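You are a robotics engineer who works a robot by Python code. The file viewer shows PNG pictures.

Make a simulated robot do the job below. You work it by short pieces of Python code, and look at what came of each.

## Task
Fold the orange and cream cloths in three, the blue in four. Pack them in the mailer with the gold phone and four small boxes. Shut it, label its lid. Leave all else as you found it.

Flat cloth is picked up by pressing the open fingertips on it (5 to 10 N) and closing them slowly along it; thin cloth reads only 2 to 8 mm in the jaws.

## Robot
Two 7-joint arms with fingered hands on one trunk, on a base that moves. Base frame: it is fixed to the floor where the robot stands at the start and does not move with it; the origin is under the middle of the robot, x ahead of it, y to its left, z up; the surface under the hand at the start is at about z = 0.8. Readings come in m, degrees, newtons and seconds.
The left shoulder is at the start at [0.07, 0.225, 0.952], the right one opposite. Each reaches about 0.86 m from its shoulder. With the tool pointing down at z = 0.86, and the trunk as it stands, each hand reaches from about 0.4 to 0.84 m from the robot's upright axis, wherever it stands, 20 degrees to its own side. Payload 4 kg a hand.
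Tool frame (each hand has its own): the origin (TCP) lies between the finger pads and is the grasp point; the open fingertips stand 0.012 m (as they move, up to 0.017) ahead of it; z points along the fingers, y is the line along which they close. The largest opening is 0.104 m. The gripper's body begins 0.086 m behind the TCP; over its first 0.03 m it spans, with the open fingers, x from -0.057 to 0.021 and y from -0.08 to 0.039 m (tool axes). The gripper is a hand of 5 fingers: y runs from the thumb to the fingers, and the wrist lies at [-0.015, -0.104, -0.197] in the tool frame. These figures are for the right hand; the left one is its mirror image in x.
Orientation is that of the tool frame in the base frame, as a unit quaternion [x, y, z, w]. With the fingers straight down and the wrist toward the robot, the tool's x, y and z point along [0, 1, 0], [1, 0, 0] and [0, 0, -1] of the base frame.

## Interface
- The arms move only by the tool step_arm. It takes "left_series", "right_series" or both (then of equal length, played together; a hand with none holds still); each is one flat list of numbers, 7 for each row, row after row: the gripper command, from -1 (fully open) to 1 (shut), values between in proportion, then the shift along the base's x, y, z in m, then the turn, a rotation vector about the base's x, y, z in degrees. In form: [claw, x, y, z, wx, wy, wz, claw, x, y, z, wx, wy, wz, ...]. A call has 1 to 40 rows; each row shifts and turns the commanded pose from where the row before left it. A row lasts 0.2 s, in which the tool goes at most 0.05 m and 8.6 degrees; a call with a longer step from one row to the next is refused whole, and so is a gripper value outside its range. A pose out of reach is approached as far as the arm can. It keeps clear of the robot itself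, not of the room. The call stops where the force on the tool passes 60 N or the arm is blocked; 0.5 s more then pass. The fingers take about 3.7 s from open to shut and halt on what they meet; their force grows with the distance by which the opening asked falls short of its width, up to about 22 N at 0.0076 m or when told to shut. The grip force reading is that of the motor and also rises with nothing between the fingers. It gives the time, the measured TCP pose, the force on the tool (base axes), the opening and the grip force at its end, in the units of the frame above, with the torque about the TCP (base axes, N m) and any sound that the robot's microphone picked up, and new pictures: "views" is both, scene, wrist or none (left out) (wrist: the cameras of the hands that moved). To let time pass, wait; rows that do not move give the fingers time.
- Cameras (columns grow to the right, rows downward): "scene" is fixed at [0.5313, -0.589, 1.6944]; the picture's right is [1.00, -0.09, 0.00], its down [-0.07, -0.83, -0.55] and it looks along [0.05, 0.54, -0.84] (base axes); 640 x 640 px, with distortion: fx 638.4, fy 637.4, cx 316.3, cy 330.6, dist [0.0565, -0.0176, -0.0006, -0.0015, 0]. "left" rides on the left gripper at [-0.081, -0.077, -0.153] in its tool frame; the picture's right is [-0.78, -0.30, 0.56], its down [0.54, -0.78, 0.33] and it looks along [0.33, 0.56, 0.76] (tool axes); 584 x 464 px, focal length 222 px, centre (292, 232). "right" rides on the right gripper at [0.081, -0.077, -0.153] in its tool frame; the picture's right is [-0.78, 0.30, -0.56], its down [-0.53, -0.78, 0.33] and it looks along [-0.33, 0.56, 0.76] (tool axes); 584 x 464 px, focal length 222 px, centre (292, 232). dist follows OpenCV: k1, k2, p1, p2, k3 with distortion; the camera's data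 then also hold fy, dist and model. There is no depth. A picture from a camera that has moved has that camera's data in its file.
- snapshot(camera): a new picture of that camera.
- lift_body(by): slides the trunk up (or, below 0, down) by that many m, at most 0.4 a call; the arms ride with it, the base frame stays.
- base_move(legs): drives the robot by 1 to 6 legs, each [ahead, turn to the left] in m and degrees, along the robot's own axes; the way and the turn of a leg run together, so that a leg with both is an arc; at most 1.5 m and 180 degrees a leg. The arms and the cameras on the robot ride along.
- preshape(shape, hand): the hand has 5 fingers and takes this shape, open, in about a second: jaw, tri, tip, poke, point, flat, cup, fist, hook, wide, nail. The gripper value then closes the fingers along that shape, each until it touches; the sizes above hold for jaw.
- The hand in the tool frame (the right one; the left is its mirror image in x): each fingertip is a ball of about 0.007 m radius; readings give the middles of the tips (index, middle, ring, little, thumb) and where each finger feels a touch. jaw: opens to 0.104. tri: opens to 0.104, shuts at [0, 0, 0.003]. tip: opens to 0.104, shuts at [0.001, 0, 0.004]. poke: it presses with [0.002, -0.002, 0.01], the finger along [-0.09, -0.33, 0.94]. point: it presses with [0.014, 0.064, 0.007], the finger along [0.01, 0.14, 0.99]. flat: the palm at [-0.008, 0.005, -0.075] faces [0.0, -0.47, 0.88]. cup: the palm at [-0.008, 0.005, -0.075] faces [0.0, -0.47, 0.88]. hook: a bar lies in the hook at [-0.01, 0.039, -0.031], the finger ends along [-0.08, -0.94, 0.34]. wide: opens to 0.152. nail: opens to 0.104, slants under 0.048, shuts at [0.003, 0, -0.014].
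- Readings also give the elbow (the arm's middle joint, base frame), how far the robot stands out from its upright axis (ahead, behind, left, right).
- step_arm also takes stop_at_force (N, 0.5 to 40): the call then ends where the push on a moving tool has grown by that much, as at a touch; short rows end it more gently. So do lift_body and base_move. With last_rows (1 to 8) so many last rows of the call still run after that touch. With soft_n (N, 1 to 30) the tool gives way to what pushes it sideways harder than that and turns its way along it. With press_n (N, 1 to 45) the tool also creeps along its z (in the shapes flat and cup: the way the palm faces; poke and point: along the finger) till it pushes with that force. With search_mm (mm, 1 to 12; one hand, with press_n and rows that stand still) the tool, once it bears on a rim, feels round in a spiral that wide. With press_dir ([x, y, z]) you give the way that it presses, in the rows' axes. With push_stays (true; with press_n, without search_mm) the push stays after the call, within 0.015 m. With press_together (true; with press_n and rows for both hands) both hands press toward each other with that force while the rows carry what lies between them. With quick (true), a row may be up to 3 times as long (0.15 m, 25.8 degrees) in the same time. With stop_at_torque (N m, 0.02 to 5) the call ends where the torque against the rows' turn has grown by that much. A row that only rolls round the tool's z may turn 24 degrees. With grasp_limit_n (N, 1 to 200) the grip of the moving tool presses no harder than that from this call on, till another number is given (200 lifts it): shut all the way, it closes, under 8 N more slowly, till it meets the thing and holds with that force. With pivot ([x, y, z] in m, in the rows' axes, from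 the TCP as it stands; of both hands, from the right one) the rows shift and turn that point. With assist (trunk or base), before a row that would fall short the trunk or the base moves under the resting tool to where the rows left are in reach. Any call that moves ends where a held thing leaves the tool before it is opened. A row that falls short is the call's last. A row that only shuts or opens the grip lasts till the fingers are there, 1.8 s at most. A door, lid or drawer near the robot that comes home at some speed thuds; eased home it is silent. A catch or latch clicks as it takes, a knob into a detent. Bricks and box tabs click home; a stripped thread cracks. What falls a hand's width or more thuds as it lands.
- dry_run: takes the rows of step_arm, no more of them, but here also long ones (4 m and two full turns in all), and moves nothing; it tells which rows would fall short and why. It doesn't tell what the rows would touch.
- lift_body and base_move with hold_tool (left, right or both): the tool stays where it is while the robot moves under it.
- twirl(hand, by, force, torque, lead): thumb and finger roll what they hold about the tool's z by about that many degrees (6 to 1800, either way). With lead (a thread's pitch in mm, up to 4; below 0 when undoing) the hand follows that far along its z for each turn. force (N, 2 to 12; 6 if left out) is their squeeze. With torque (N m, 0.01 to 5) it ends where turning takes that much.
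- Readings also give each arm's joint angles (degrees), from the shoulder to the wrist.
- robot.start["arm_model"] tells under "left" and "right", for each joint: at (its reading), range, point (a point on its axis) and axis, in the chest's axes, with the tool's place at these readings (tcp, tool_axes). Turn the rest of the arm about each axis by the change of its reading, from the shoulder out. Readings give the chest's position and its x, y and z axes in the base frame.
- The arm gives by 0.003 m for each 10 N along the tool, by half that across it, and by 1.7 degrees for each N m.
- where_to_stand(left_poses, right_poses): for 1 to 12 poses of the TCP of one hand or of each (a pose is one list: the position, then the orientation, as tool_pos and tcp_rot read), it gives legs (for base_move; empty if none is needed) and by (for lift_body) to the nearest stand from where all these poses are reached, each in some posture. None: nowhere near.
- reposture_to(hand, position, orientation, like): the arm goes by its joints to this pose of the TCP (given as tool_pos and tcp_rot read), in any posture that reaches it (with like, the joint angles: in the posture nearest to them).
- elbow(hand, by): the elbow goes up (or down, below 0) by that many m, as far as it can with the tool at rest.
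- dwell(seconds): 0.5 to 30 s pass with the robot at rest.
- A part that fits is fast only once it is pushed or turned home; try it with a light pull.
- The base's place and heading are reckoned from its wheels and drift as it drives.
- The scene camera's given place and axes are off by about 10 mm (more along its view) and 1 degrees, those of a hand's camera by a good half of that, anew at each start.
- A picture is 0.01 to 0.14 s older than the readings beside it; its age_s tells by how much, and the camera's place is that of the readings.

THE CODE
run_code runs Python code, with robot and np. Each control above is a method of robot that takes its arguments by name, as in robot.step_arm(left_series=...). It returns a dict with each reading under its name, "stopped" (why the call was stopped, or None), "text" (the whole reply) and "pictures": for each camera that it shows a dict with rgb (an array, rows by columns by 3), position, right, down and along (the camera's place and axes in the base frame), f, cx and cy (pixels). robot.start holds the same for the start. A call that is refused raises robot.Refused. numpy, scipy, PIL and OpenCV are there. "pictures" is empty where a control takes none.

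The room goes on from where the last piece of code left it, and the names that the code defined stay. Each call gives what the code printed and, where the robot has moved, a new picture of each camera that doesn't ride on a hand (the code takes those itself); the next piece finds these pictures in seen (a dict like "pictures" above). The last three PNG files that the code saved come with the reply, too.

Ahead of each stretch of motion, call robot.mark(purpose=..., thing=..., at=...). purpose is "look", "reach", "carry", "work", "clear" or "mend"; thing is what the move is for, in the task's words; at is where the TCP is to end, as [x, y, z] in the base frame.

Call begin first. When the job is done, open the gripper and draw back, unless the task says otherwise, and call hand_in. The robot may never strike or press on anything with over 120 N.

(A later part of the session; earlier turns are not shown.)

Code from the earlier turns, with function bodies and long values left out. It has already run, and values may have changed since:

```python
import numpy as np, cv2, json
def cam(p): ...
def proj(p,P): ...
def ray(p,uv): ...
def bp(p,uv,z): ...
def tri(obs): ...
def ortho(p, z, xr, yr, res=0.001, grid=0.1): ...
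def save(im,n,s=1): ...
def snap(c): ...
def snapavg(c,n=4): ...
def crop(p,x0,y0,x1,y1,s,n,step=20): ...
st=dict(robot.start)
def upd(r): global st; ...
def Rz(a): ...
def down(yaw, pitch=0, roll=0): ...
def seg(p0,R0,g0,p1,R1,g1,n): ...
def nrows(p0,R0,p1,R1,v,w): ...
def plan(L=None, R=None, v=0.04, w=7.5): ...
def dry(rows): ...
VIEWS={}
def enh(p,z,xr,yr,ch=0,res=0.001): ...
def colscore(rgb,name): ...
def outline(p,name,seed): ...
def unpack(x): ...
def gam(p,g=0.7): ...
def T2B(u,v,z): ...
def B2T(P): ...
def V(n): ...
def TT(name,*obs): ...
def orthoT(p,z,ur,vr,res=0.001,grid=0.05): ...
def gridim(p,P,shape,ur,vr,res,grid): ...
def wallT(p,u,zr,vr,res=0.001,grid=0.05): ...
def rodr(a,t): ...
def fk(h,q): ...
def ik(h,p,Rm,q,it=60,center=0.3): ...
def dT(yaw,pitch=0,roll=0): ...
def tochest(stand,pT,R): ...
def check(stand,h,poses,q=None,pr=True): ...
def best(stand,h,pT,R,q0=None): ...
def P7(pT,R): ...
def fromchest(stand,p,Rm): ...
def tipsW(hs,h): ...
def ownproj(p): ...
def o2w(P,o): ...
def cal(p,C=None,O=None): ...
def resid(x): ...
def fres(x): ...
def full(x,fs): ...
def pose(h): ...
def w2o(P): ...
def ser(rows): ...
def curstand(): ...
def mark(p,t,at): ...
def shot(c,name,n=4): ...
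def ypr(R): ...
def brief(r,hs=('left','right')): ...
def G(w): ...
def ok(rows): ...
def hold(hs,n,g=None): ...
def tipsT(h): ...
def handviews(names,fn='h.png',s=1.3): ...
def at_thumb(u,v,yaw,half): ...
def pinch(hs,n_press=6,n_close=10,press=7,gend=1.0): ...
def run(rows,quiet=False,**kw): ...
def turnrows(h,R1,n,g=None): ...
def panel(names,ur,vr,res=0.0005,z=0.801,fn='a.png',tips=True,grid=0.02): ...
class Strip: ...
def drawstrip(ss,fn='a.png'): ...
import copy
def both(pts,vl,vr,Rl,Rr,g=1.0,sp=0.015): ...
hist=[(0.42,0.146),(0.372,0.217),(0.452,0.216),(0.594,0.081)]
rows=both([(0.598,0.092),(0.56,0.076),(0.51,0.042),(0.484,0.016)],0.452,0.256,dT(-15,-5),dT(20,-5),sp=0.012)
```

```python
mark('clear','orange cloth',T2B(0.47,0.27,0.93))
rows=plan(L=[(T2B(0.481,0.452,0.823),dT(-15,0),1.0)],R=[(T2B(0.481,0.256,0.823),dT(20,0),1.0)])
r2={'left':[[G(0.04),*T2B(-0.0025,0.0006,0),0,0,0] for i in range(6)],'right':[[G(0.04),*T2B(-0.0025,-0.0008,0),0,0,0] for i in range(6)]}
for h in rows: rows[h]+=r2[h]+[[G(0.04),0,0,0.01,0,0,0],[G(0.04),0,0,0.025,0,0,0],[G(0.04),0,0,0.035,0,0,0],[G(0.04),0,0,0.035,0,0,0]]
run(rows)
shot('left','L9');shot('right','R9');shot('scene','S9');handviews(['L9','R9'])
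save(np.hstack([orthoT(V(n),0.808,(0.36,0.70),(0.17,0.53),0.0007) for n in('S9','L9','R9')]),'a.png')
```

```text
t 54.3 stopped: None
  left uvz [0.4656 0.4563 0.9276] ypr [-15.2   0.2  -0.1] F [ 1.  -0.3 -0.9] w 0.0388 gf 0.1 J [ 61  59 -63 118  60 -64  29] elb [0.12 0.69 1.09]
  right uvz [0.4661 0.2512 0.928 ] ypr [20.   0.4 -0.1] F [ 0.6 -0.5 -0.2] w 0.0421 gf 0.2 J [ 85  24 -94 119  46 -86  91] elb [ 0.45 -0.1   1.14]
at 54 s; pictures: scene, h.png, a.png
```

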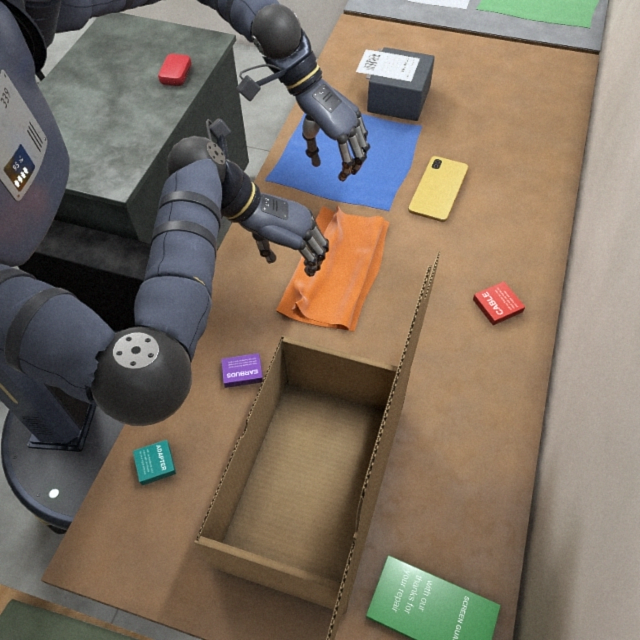

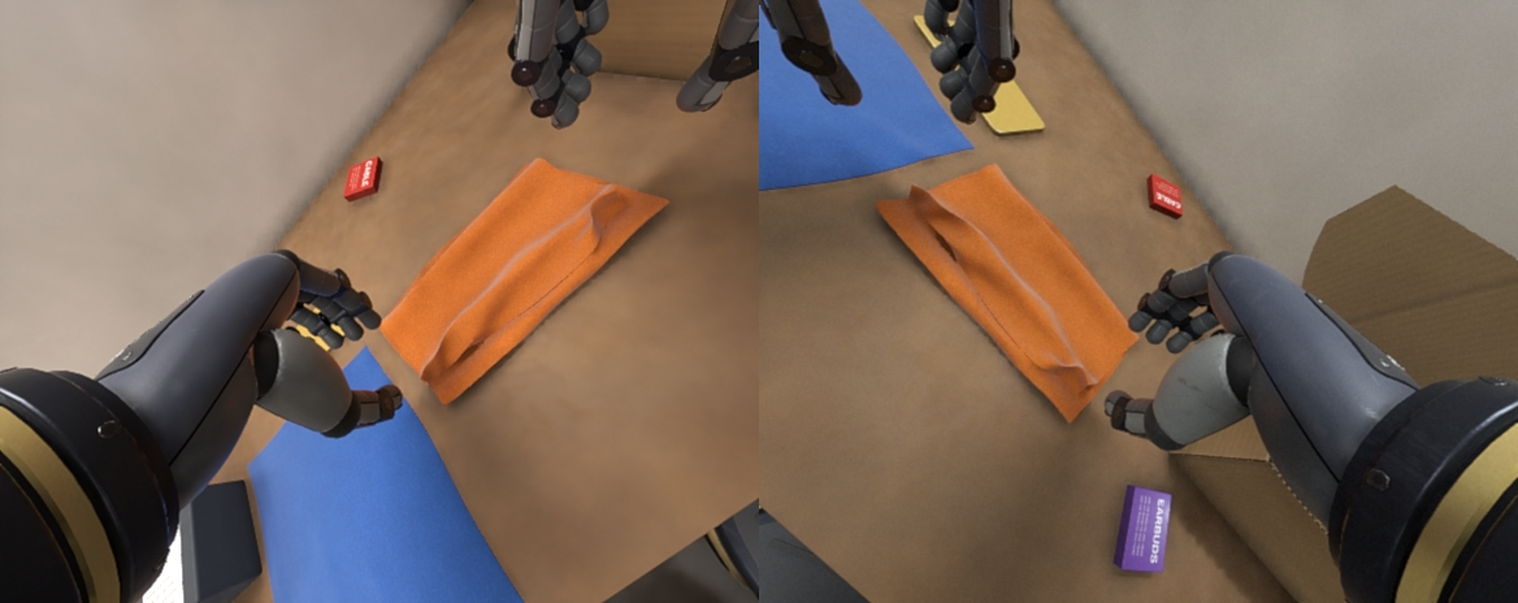

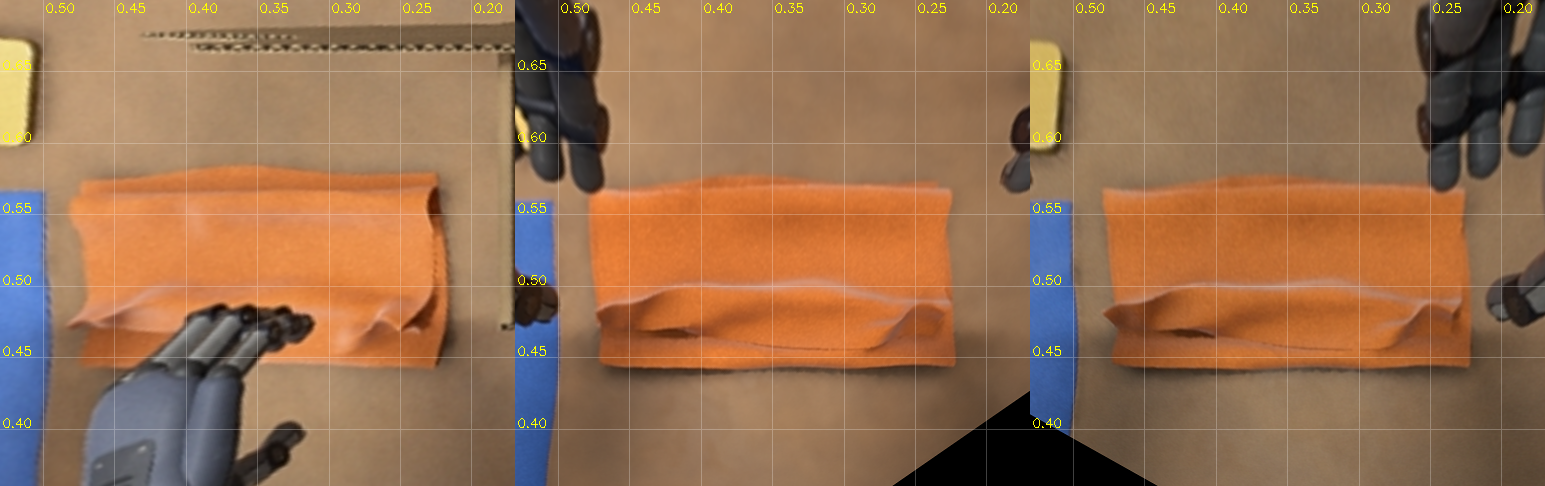

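```python
shot('left','L9',10);shot('right','R9',10);shot('scene','S9',10)
crop(gam(VIEWS['L9'],0.9),280,110,530,330,5,'a.png')
crop(gam(VIEWS['R9'],0.9),80,110,310,340,5,'b.png')
crop(VIEWS['S9'],265,195,400,340,7,'c.png')
```

```text
at 54 s; pictures: a.png, b.png, c.png
```

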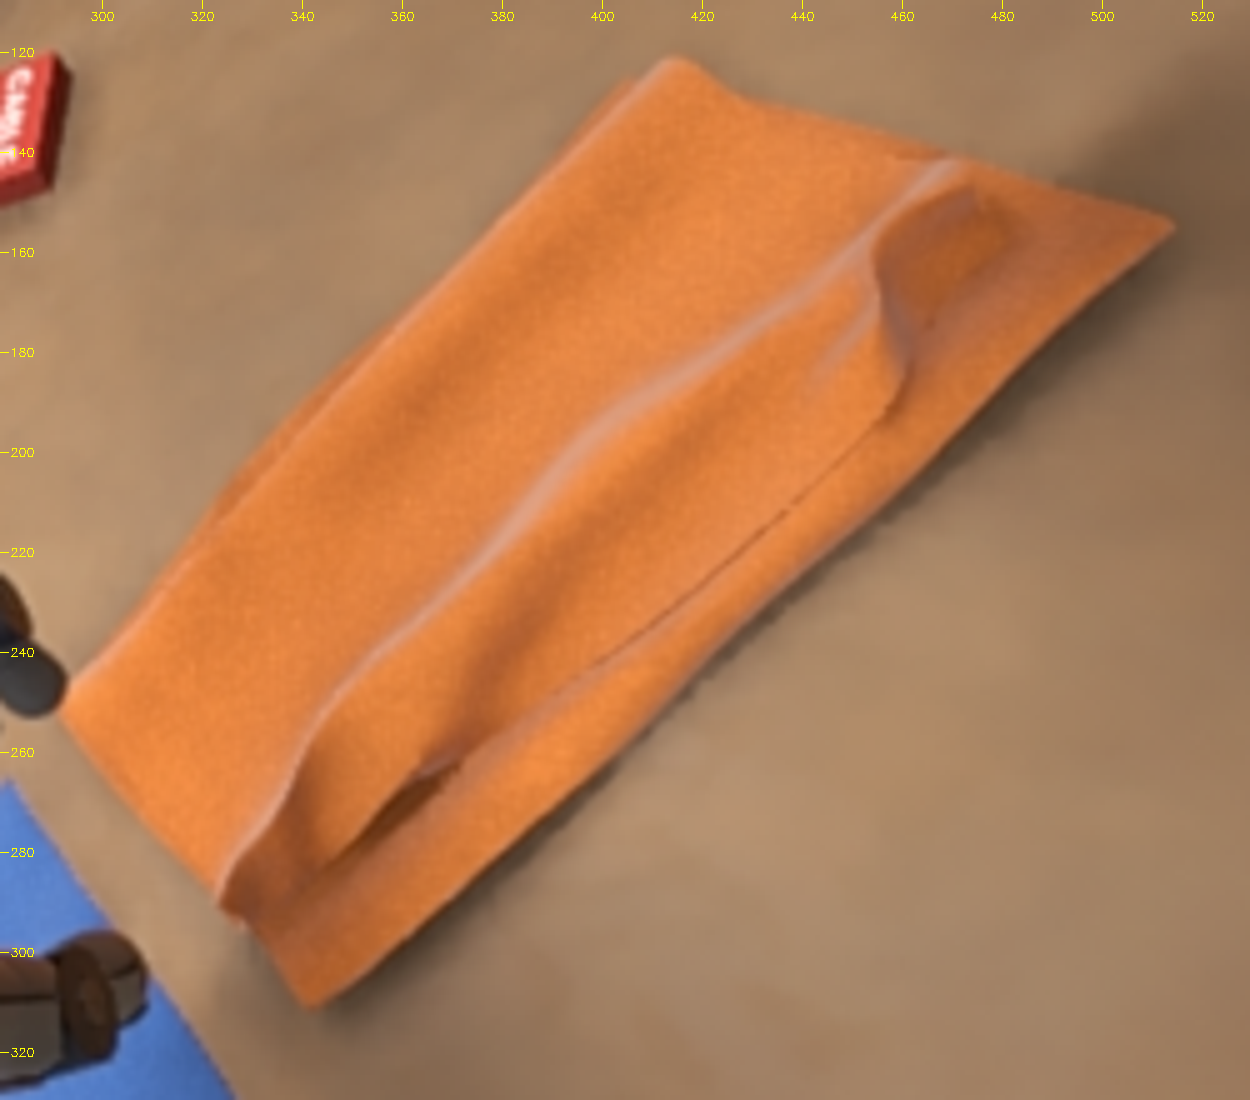

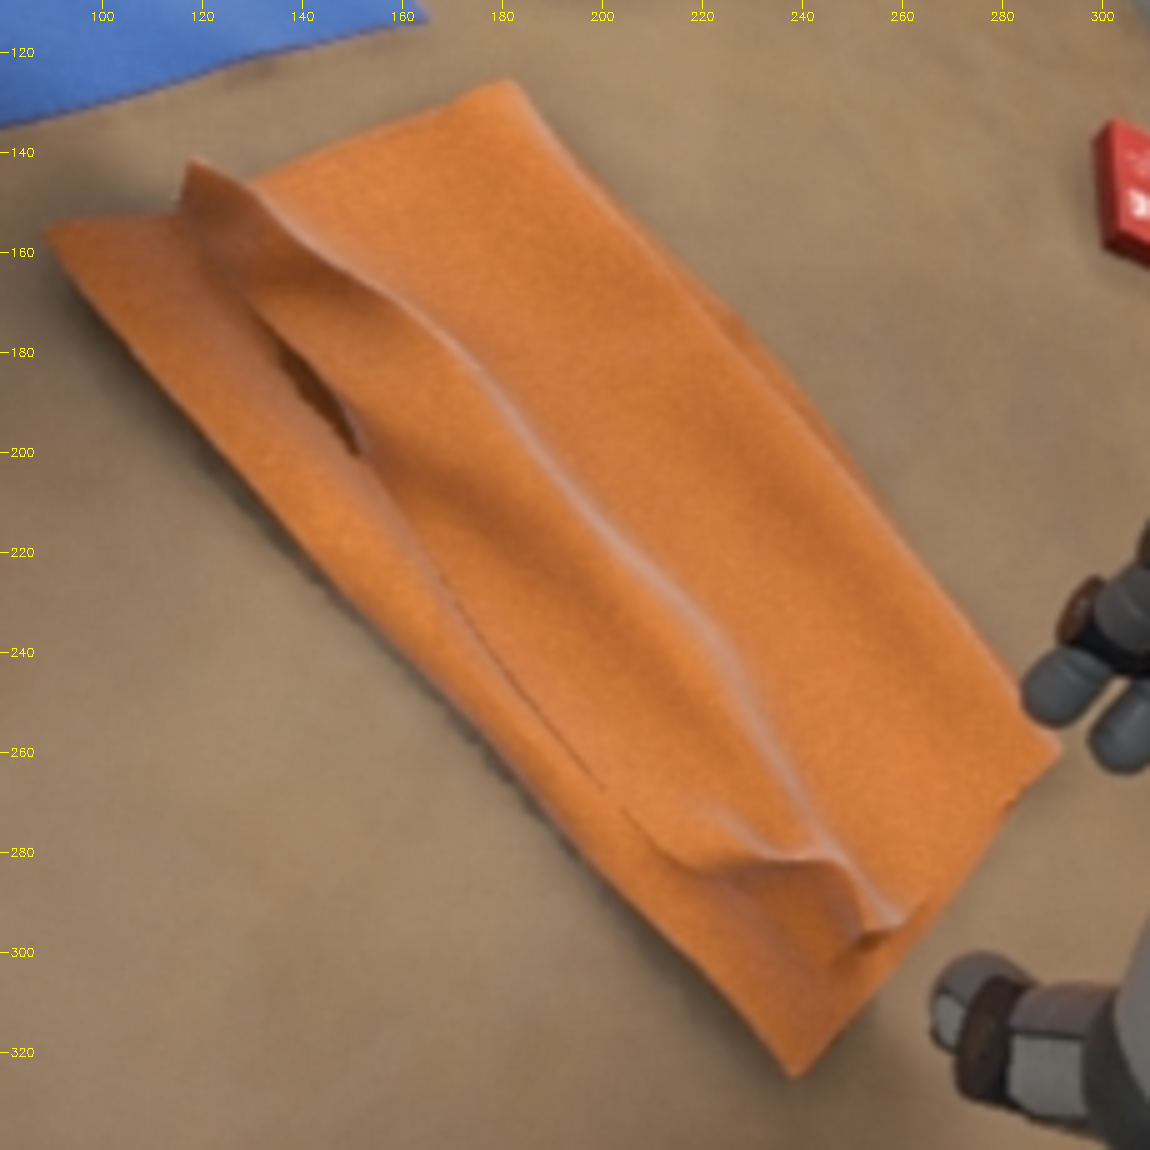

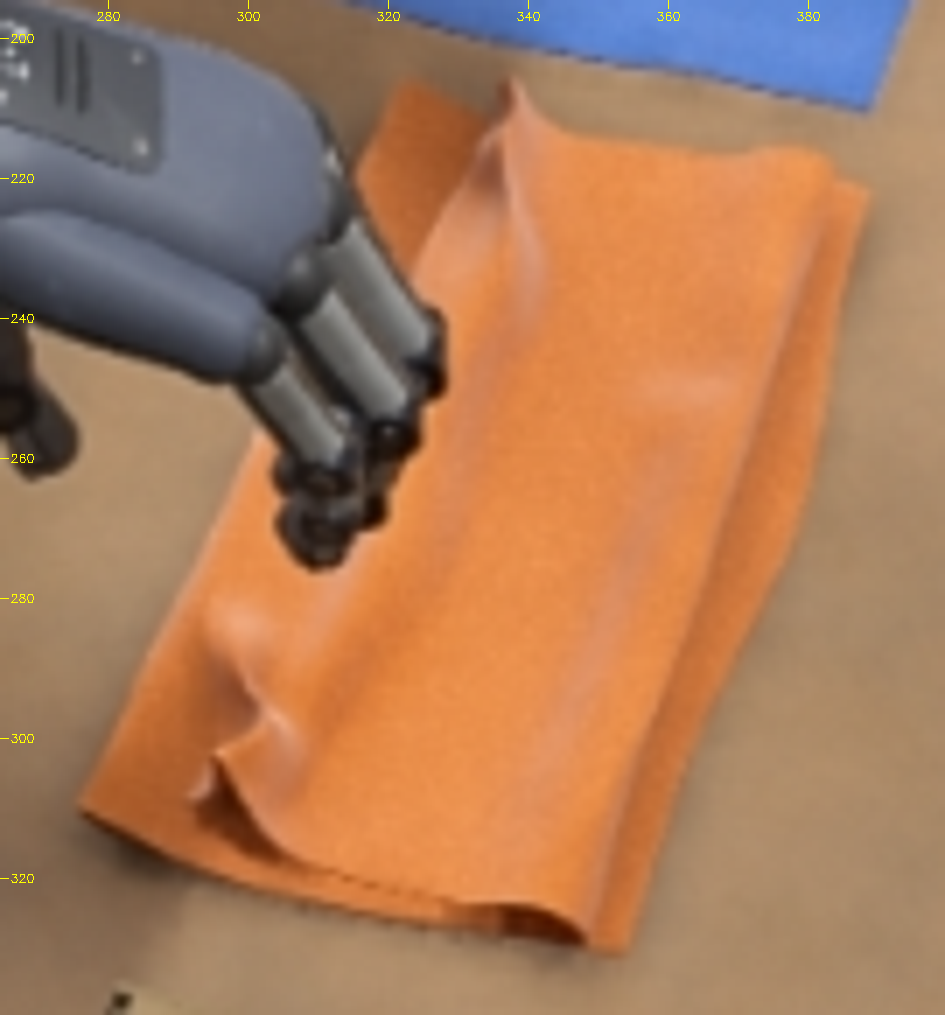

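```python
mark('reach','orange cloth',T2B(0.513,0.429,0.825))
rows=plan(L=[(T2B(0.42,0.62,0.99),dT(-10),G(0.042)),(T2B(0.40,0.66,0.99),dT(-10),None),(None,None,None)],
          R=[(T2B(0.50,0.36,0.915),dT(65),G(0.05)),(T2B(0.513,0.429,0.86),dT(90,1),None),(T2B(0.513,0.429,0.826),None,None,0.017)],v=0.035)
if ok(rows):
    run(rows);print(tipsT('right'))
    shot('right','R10');shot('left','L10');handviews(['L10','R10'])
```

```text
t 57.2 stopped: None
  left uvz [0.4004 0.6599 0.9906] ypr [-10.   -0.2   0.1] F [ 0.3 -1.  -0.4] w 0.0405 gf 0.1 J [ 60  85 -55 107  91 -58  -3] elb [-0.01  0.71  1.16]
  right uvz [0.5129 0.4291 0.8253] ypr [90.   1.1 -0. ] F [1.  0.5 0.3] w 0.0496 gf 0.0 J [ 74   1 -92  61  90 -44 -22] elb [0.43 0.03 1.08]
[[0.5067 0.461  0.8221]
 [0.5236 0.4609 0.8228]
 [0.5414 0.4622 0.826 ]
 [0.5563 0.4632 0.8379]
 [0.5117 0.3953 0.8221]]
at 57 s; pictures: scene, h.png
```

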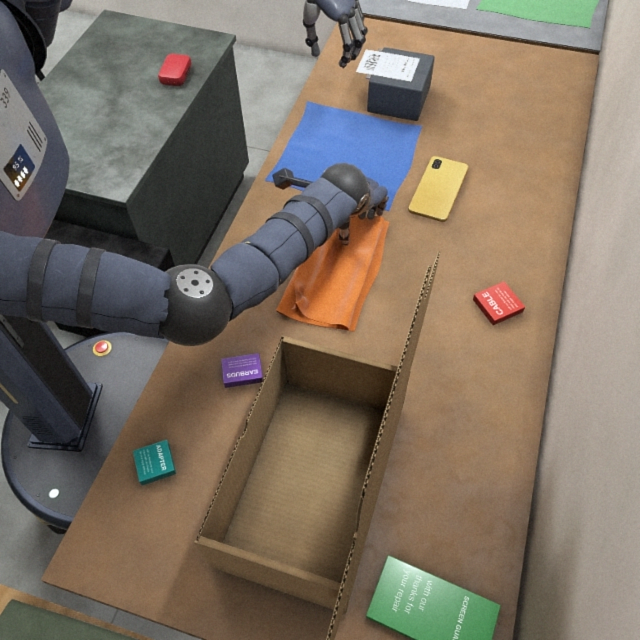

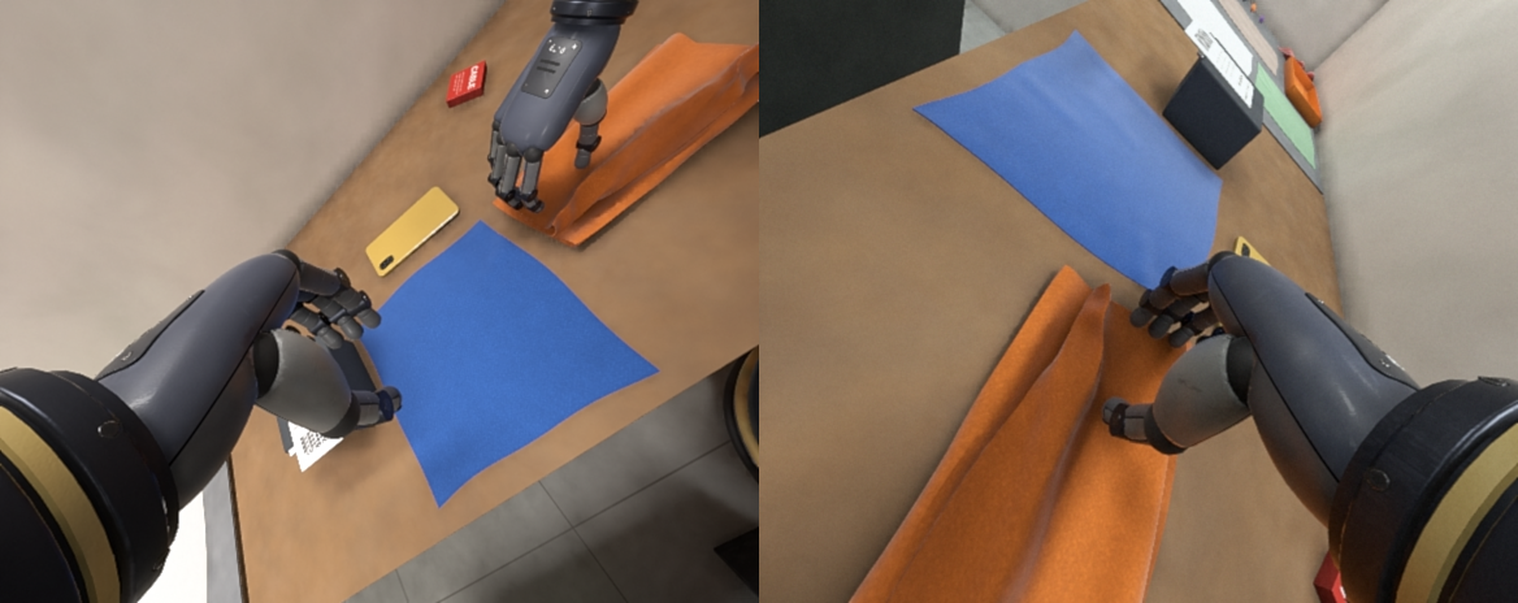

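```python
mark('reach','orange cloth',T2B(0.513,0.429,0.815))
run(hold(['right'],7),press_n=9);print(tipsT('right')[:,2])
r=run(hold(['right'],2,1.0),press_n=9)
print(tipsT('right'))
shot('right','R10');shot('left','L10');handviews(['L10','R10'])
crop(gam(VIEWS['L10'],0.9),340,20,584,220,5,'a.png')
```

```text
t 59.0 stopped: None
  right uvz [0.5133 0.4294 0.814 ] ypr [90.   1.2 -0.1] F [ 0.9 -1.4  7.8] w 0.0496 gf 0.1 J [ 72   0 -92  60  90 -43 -23] elb [0.43 0.03 1.07]
  | left_mean force: [-0.21, -0.54, -0.52]
  | right_mean force: [0.95, -0.66, 3.44]
[0.8109 0.8116 0.8148 0.8268 0.8107]
t 61.7 stopped: None
  right uvz [0.5135 0.4294 0.8144] ypr [90.   1.2 -0.2] F [ 0.9 -1.4  8.2] w 0.0 gf 21.9 J [ 72   0 -92  60  90 -43 -23] elb [0.43 0.03 1.07]
  | left_mean force: [0.02, -0.32, -0.12]
  | right_mean force: [0.08, -1.59, 8.08]
[[0.5077 0.4318 0.8112]
 [0.5239 0.4331 0.8105]
 [0.5411 0.4287 0.8145]
 [0.5564 0.4304 0.8265]
 [0.5139 0.4167 0.8116]]
at 62 s; pictures: scene, h.png, a.png
```

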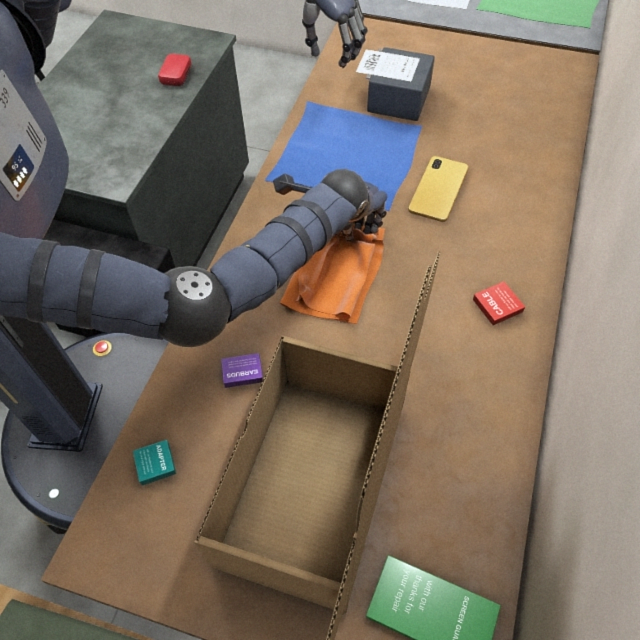

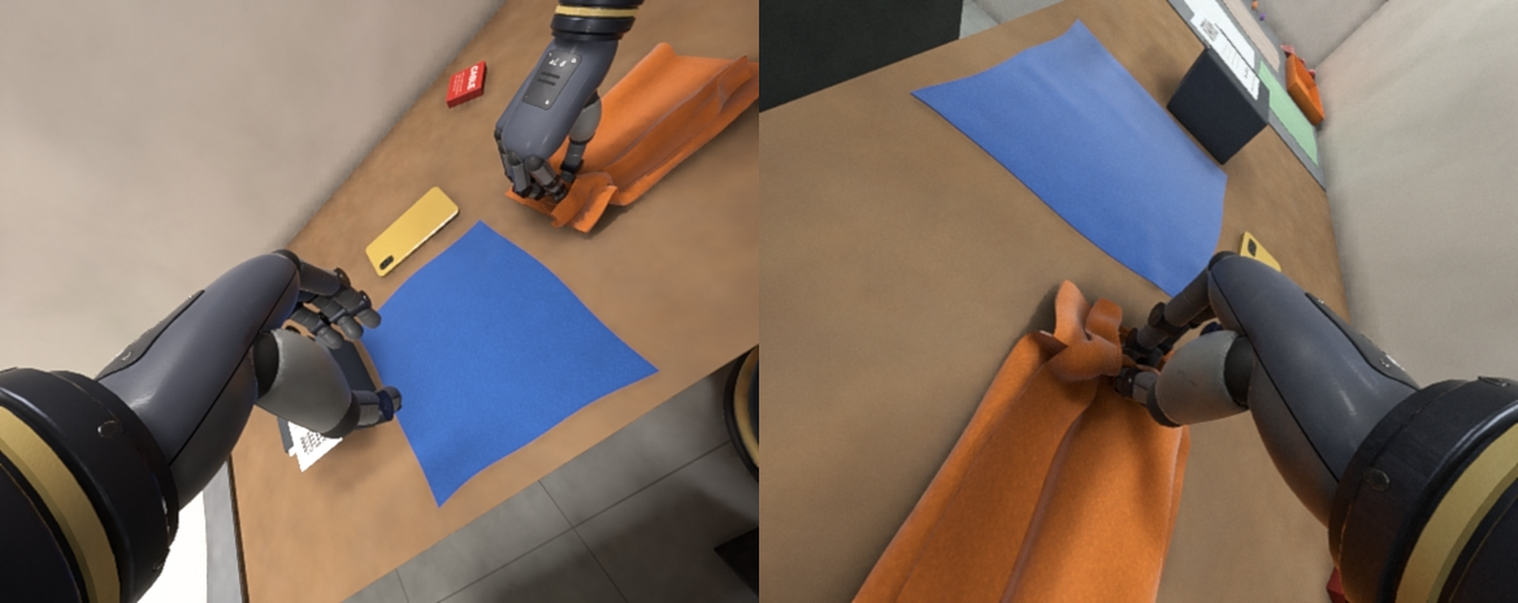

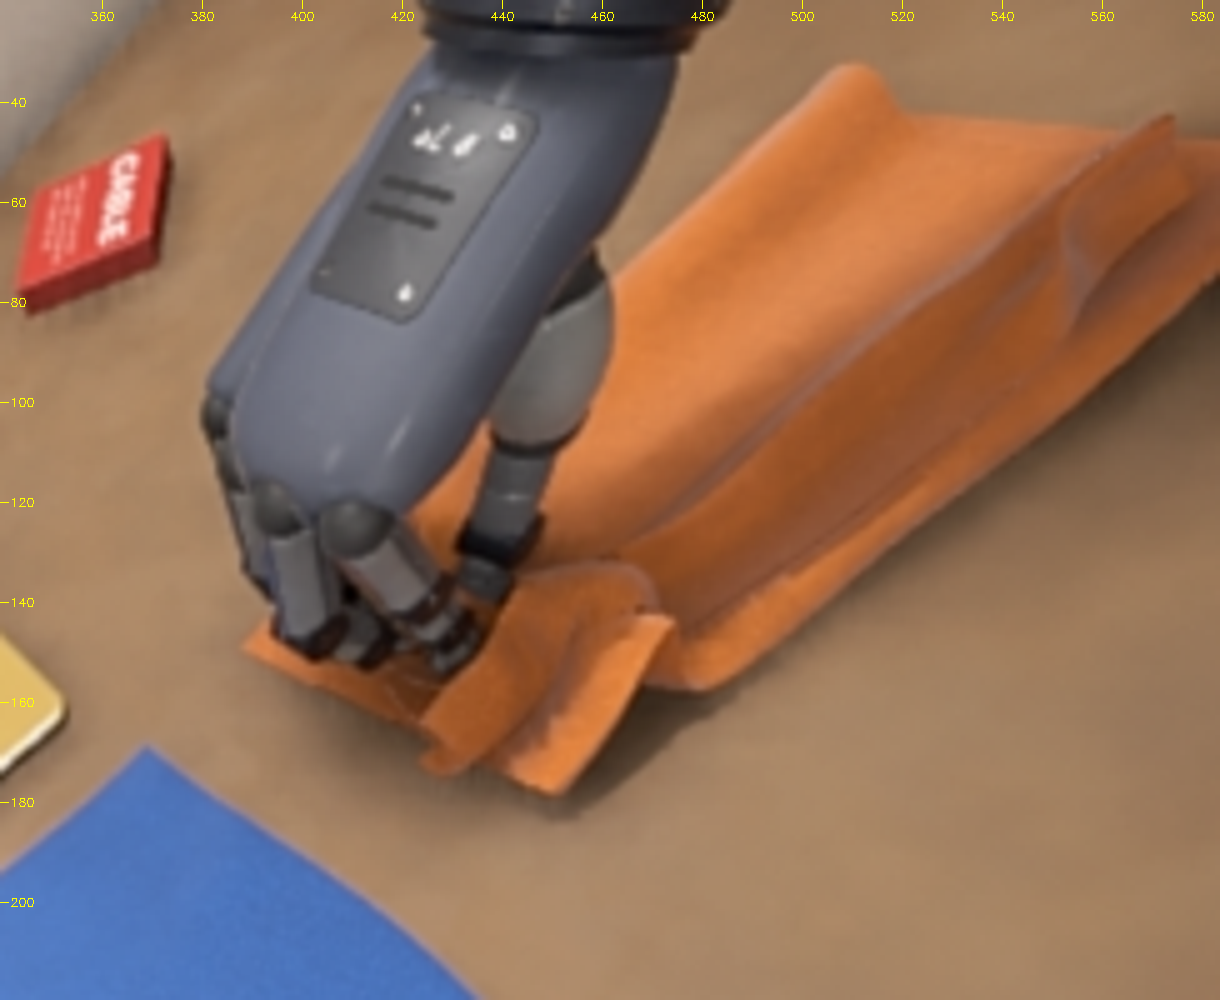

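```python
cs=curstand();q=np.radians(st['right_joint angles'])
check(cs,'right',[((0.515,0.40,0.88),dT(90)),((0.53,0.27,1.02),dT(90)),((0.57,0.15,1.15),dT(90)),((0.595,-0.10,1.15),dT(90)),((0.595,-0.15,1.0),dT(90)),((0.595,0.022,0.82),dT(90))],q)
mark('carry','orange cloth',T2B(0.596,0.022,0.82))
rows=plan(R=[(T2B(0.5135,0.427,0.83),None,1.0,0.008),(T2B(0.515,0.36,0.925),None,1.0)],v=0.015)
run(rows)
shot('right','R10');shot('left','L10');handviews(['L10','R10'])
```

```text
right [0.515 0.4   0.88 ] m 30 j2 q [ 78.   7. -88.  71.  88. -50. -17.] elb [ 0.44 -0.    1.1 ] wr [0.53 0.3  1.08] wr_c [ 0.54  0.03 -0.09]
right [0.53 0.27 1.02] m 52 j2 q [ 89.  29. -81.  91.  99. -63. -17.] elb [ 0.45 -0.12  1.17] wr [0.55 0.17 1.22] wr_c [ 0.53 -0.1   0.05]
right [0.57 0.15 1.15] m 35 j6 q [101.  40. -76.  83. 115. -80. -29.] elb [ 0.42 -0.19  1.23] wr [0.59 0.05 1.35] wr_c [ 0.54 -0.23  0.18]
right [ 0.595 -0.1    1.15 ] m 19 j6 q [106.  63. -82.  73. 124. -96. -58.] elb [ 0.34 -0.3   1.22] wr [ 0.61 -0.2   1.35] wr_c [ 0.51 -0.48  0.18]
right [ 0.595 -0.15   1.   ] m 31 j6 q [ 89.  72. -83.  77. 124. -84. -73.] elb [ 0.31 -0.33  1.17] wr [ 0.61 -0.25  1.2 ] wr_c [ 0.5  -0.53  0.03]
right [0.595 0.022 0.82 ] m 50 j5 q [ 69.  54. -85.  81. 114. -55. -64.] elb [ 0.37 -0.26  1.1 ] wr [ 0.61 -0.08  1.02] wr_c [ 0.54 -0.36 -0.15]
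t 64.2 stopped: None
  right uvz [0.5139 0.3595 0.9203] ypr [90.   1.2 -0.1] F [-1.5  1.7 -0.7] w 0.0 gf 22.6 J [ 82  16 -89  82  91 -51 -14] elb [ 0.45 -0.05  1.13]
at 64 s; pictures: scene, h.png
```

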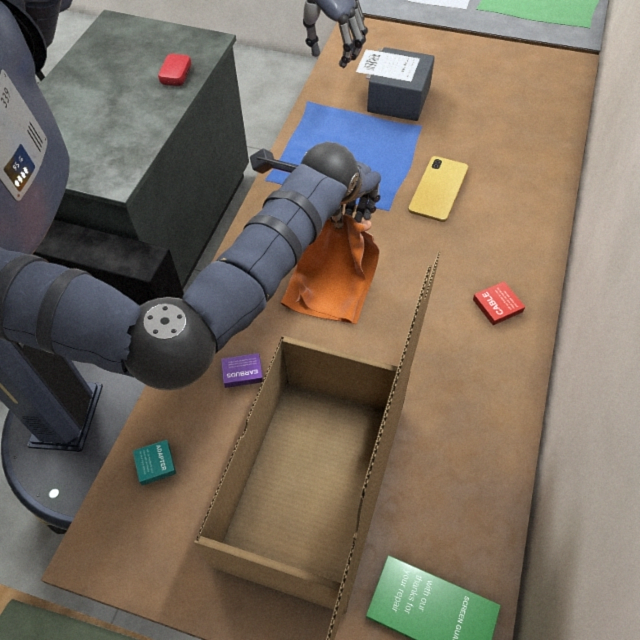

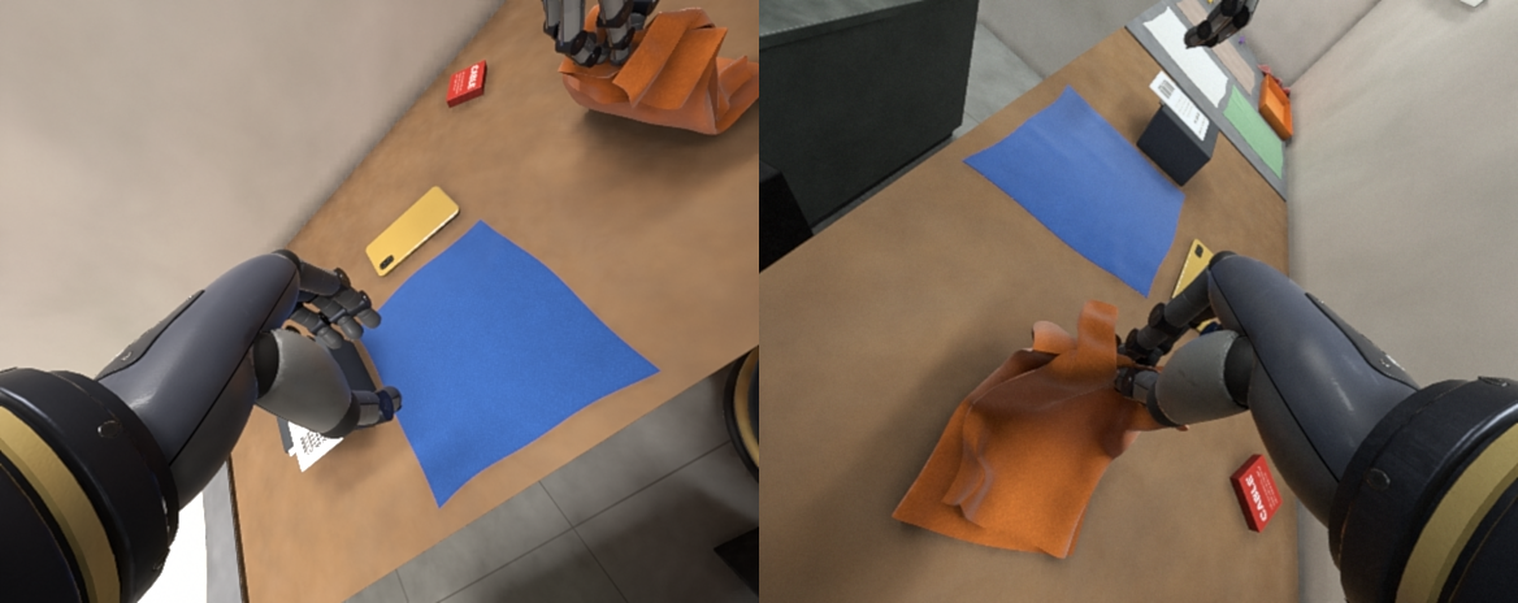

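```python
rows=plan(R=[(T2B(0.53,0.29,1.02),None,1.0),(T2B(0.56,0.22,1.13),None,1.0),(T2B(0.585,0.12,1.155),None,1.0),(T2B(0.592,-0.05,1.15),None,1.0),(T2B(0.592,-0.085,1.14),None,1.0,0.012)],v=0.022)
if ok(rows): run(rows)
robot.dwell(seconds=0.6)
shot('right','R11');shot('scene','S11');handviews(['R11'],s=2)
crop(gam(VIEWS['S11'],0.9),160,250,460,600,3,'a.png')
```

```text
t 70.7 stopped: None
  right uvz [ 0.5936 -0.0858  1.1395] ypr [90.   0.7  0.1] F [0.7 1.9 0.4] w 0.0 gf 22.6 J [ 98  63 -71  76 120 -96 -54] elb [ 0.35 -0.29  1.2 ]
at 75 s; pictures: scene, h.png, a.png
```

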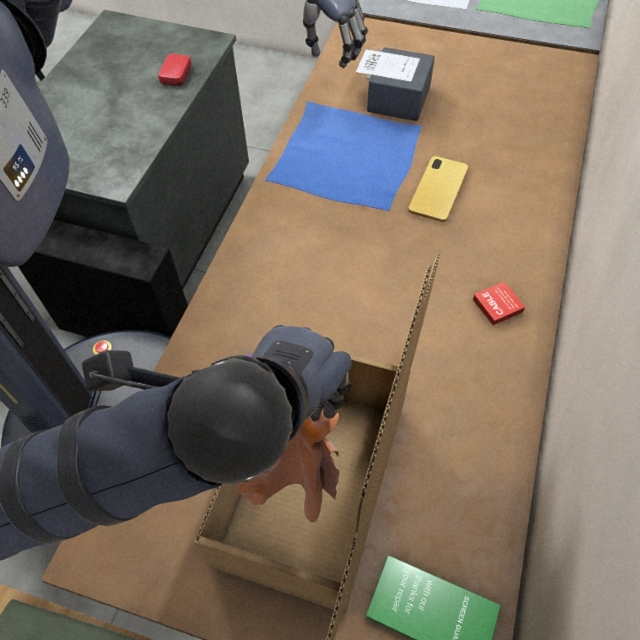

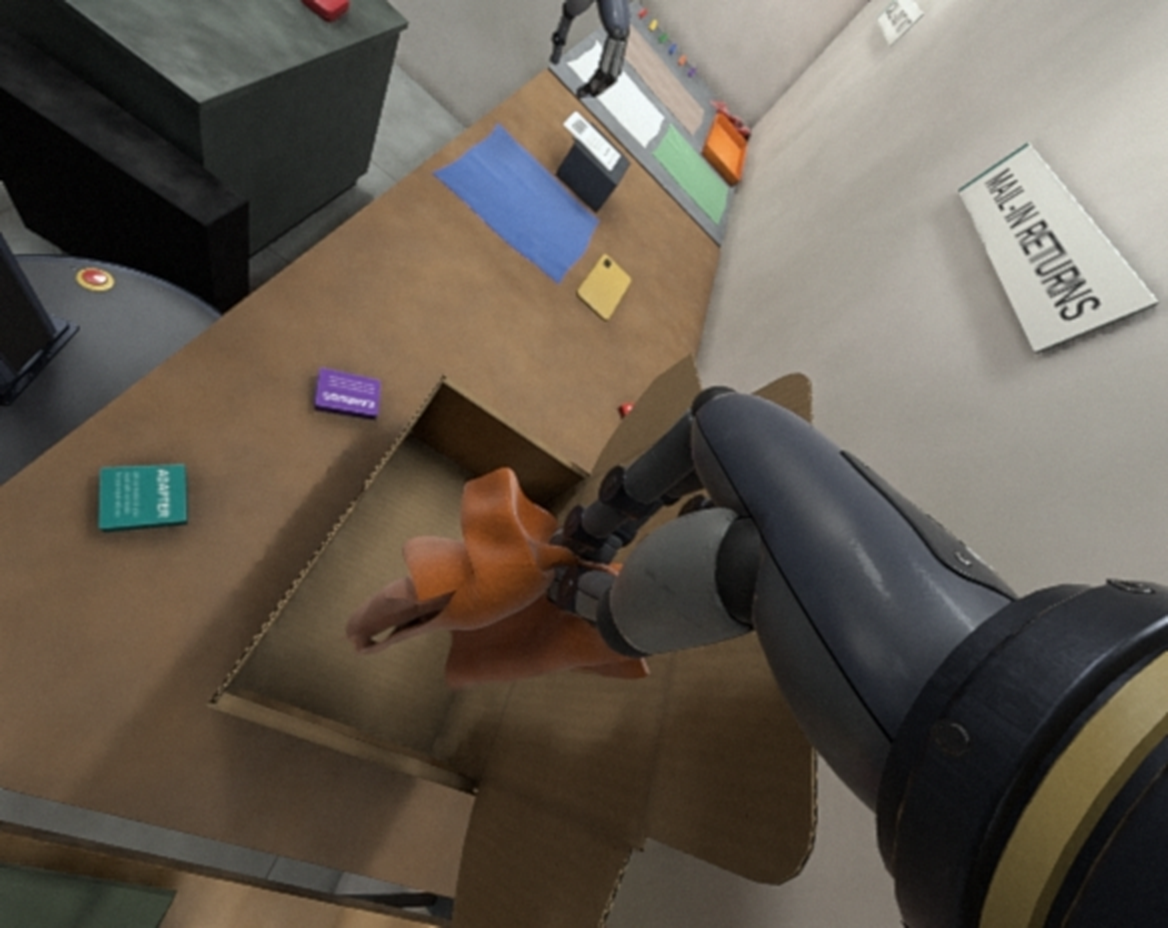

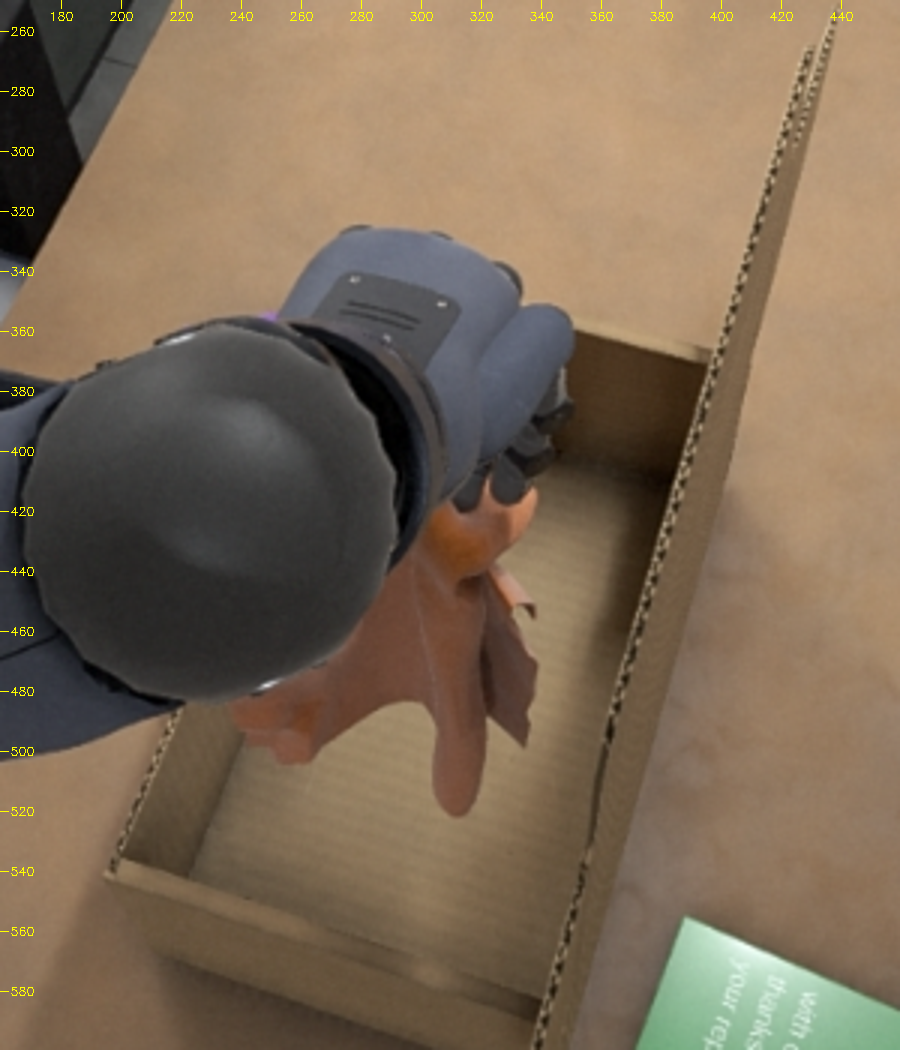

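```python
crop(gam(VIEWS['R11'],0.6),150,210,350,370,6,'a.png')
TT('far tube',('S11',(311,520)),('R11',(225,341)))
TT('near tube',('S11',(258,503)),('R11',(180,324)))
```

```text
far tube [ 0.6268 -0.1293  0.9538] [0.0005 0.0005]
near tube [ 0.5616 -0.1306  0.9541] [0.0018 0.0018]
at 75 s; pictures: a.png
```

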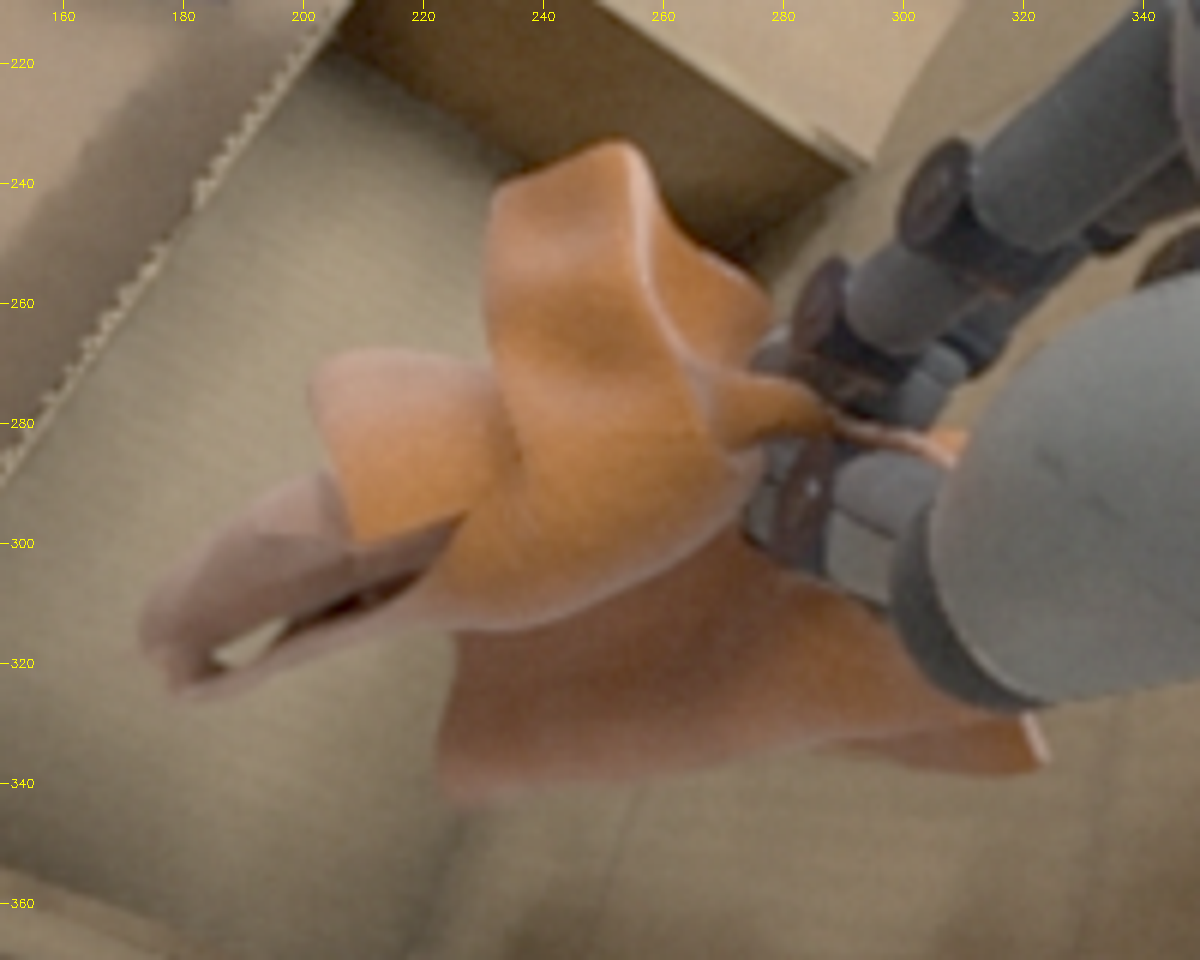

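```python
rows=plan(R=[(T2B(0.596,-0.10,1.08),None,1.0),(T2B(0.597,-0.138,1.01),None,1.0,0.012),(T2B(0.597,-0.138,0.99),None,1.0,0.008),(T2B(0.597,-0.10,0.972),None,1.0,0.01),(T2B(0.597,-0.06,0.94),None,1.0,0.012)],v=0.018)
if ok(rows): run(rows)
shot('right','R11');shot('scene','S11');save(gam(VIEWS['R11'])['rgb'],'h.png',2)
crop(gam(VIEWS['S11'],0.9),160,290,460,620,3,'a.png')
```

```text
t 79.8 stopped: None
  right uvz [ 0.596  -0.0596  0.94  ] ypr [90.1  0.7 -0.2] F [-0.4 -1.4  1.1] w 0.0 gf 21.9 J [ 76  66 -76  85 118 -72 -65] elb [ 0.33 -0.31  1.14]
at 80 s; pictures: scene, h.png, a.png
```

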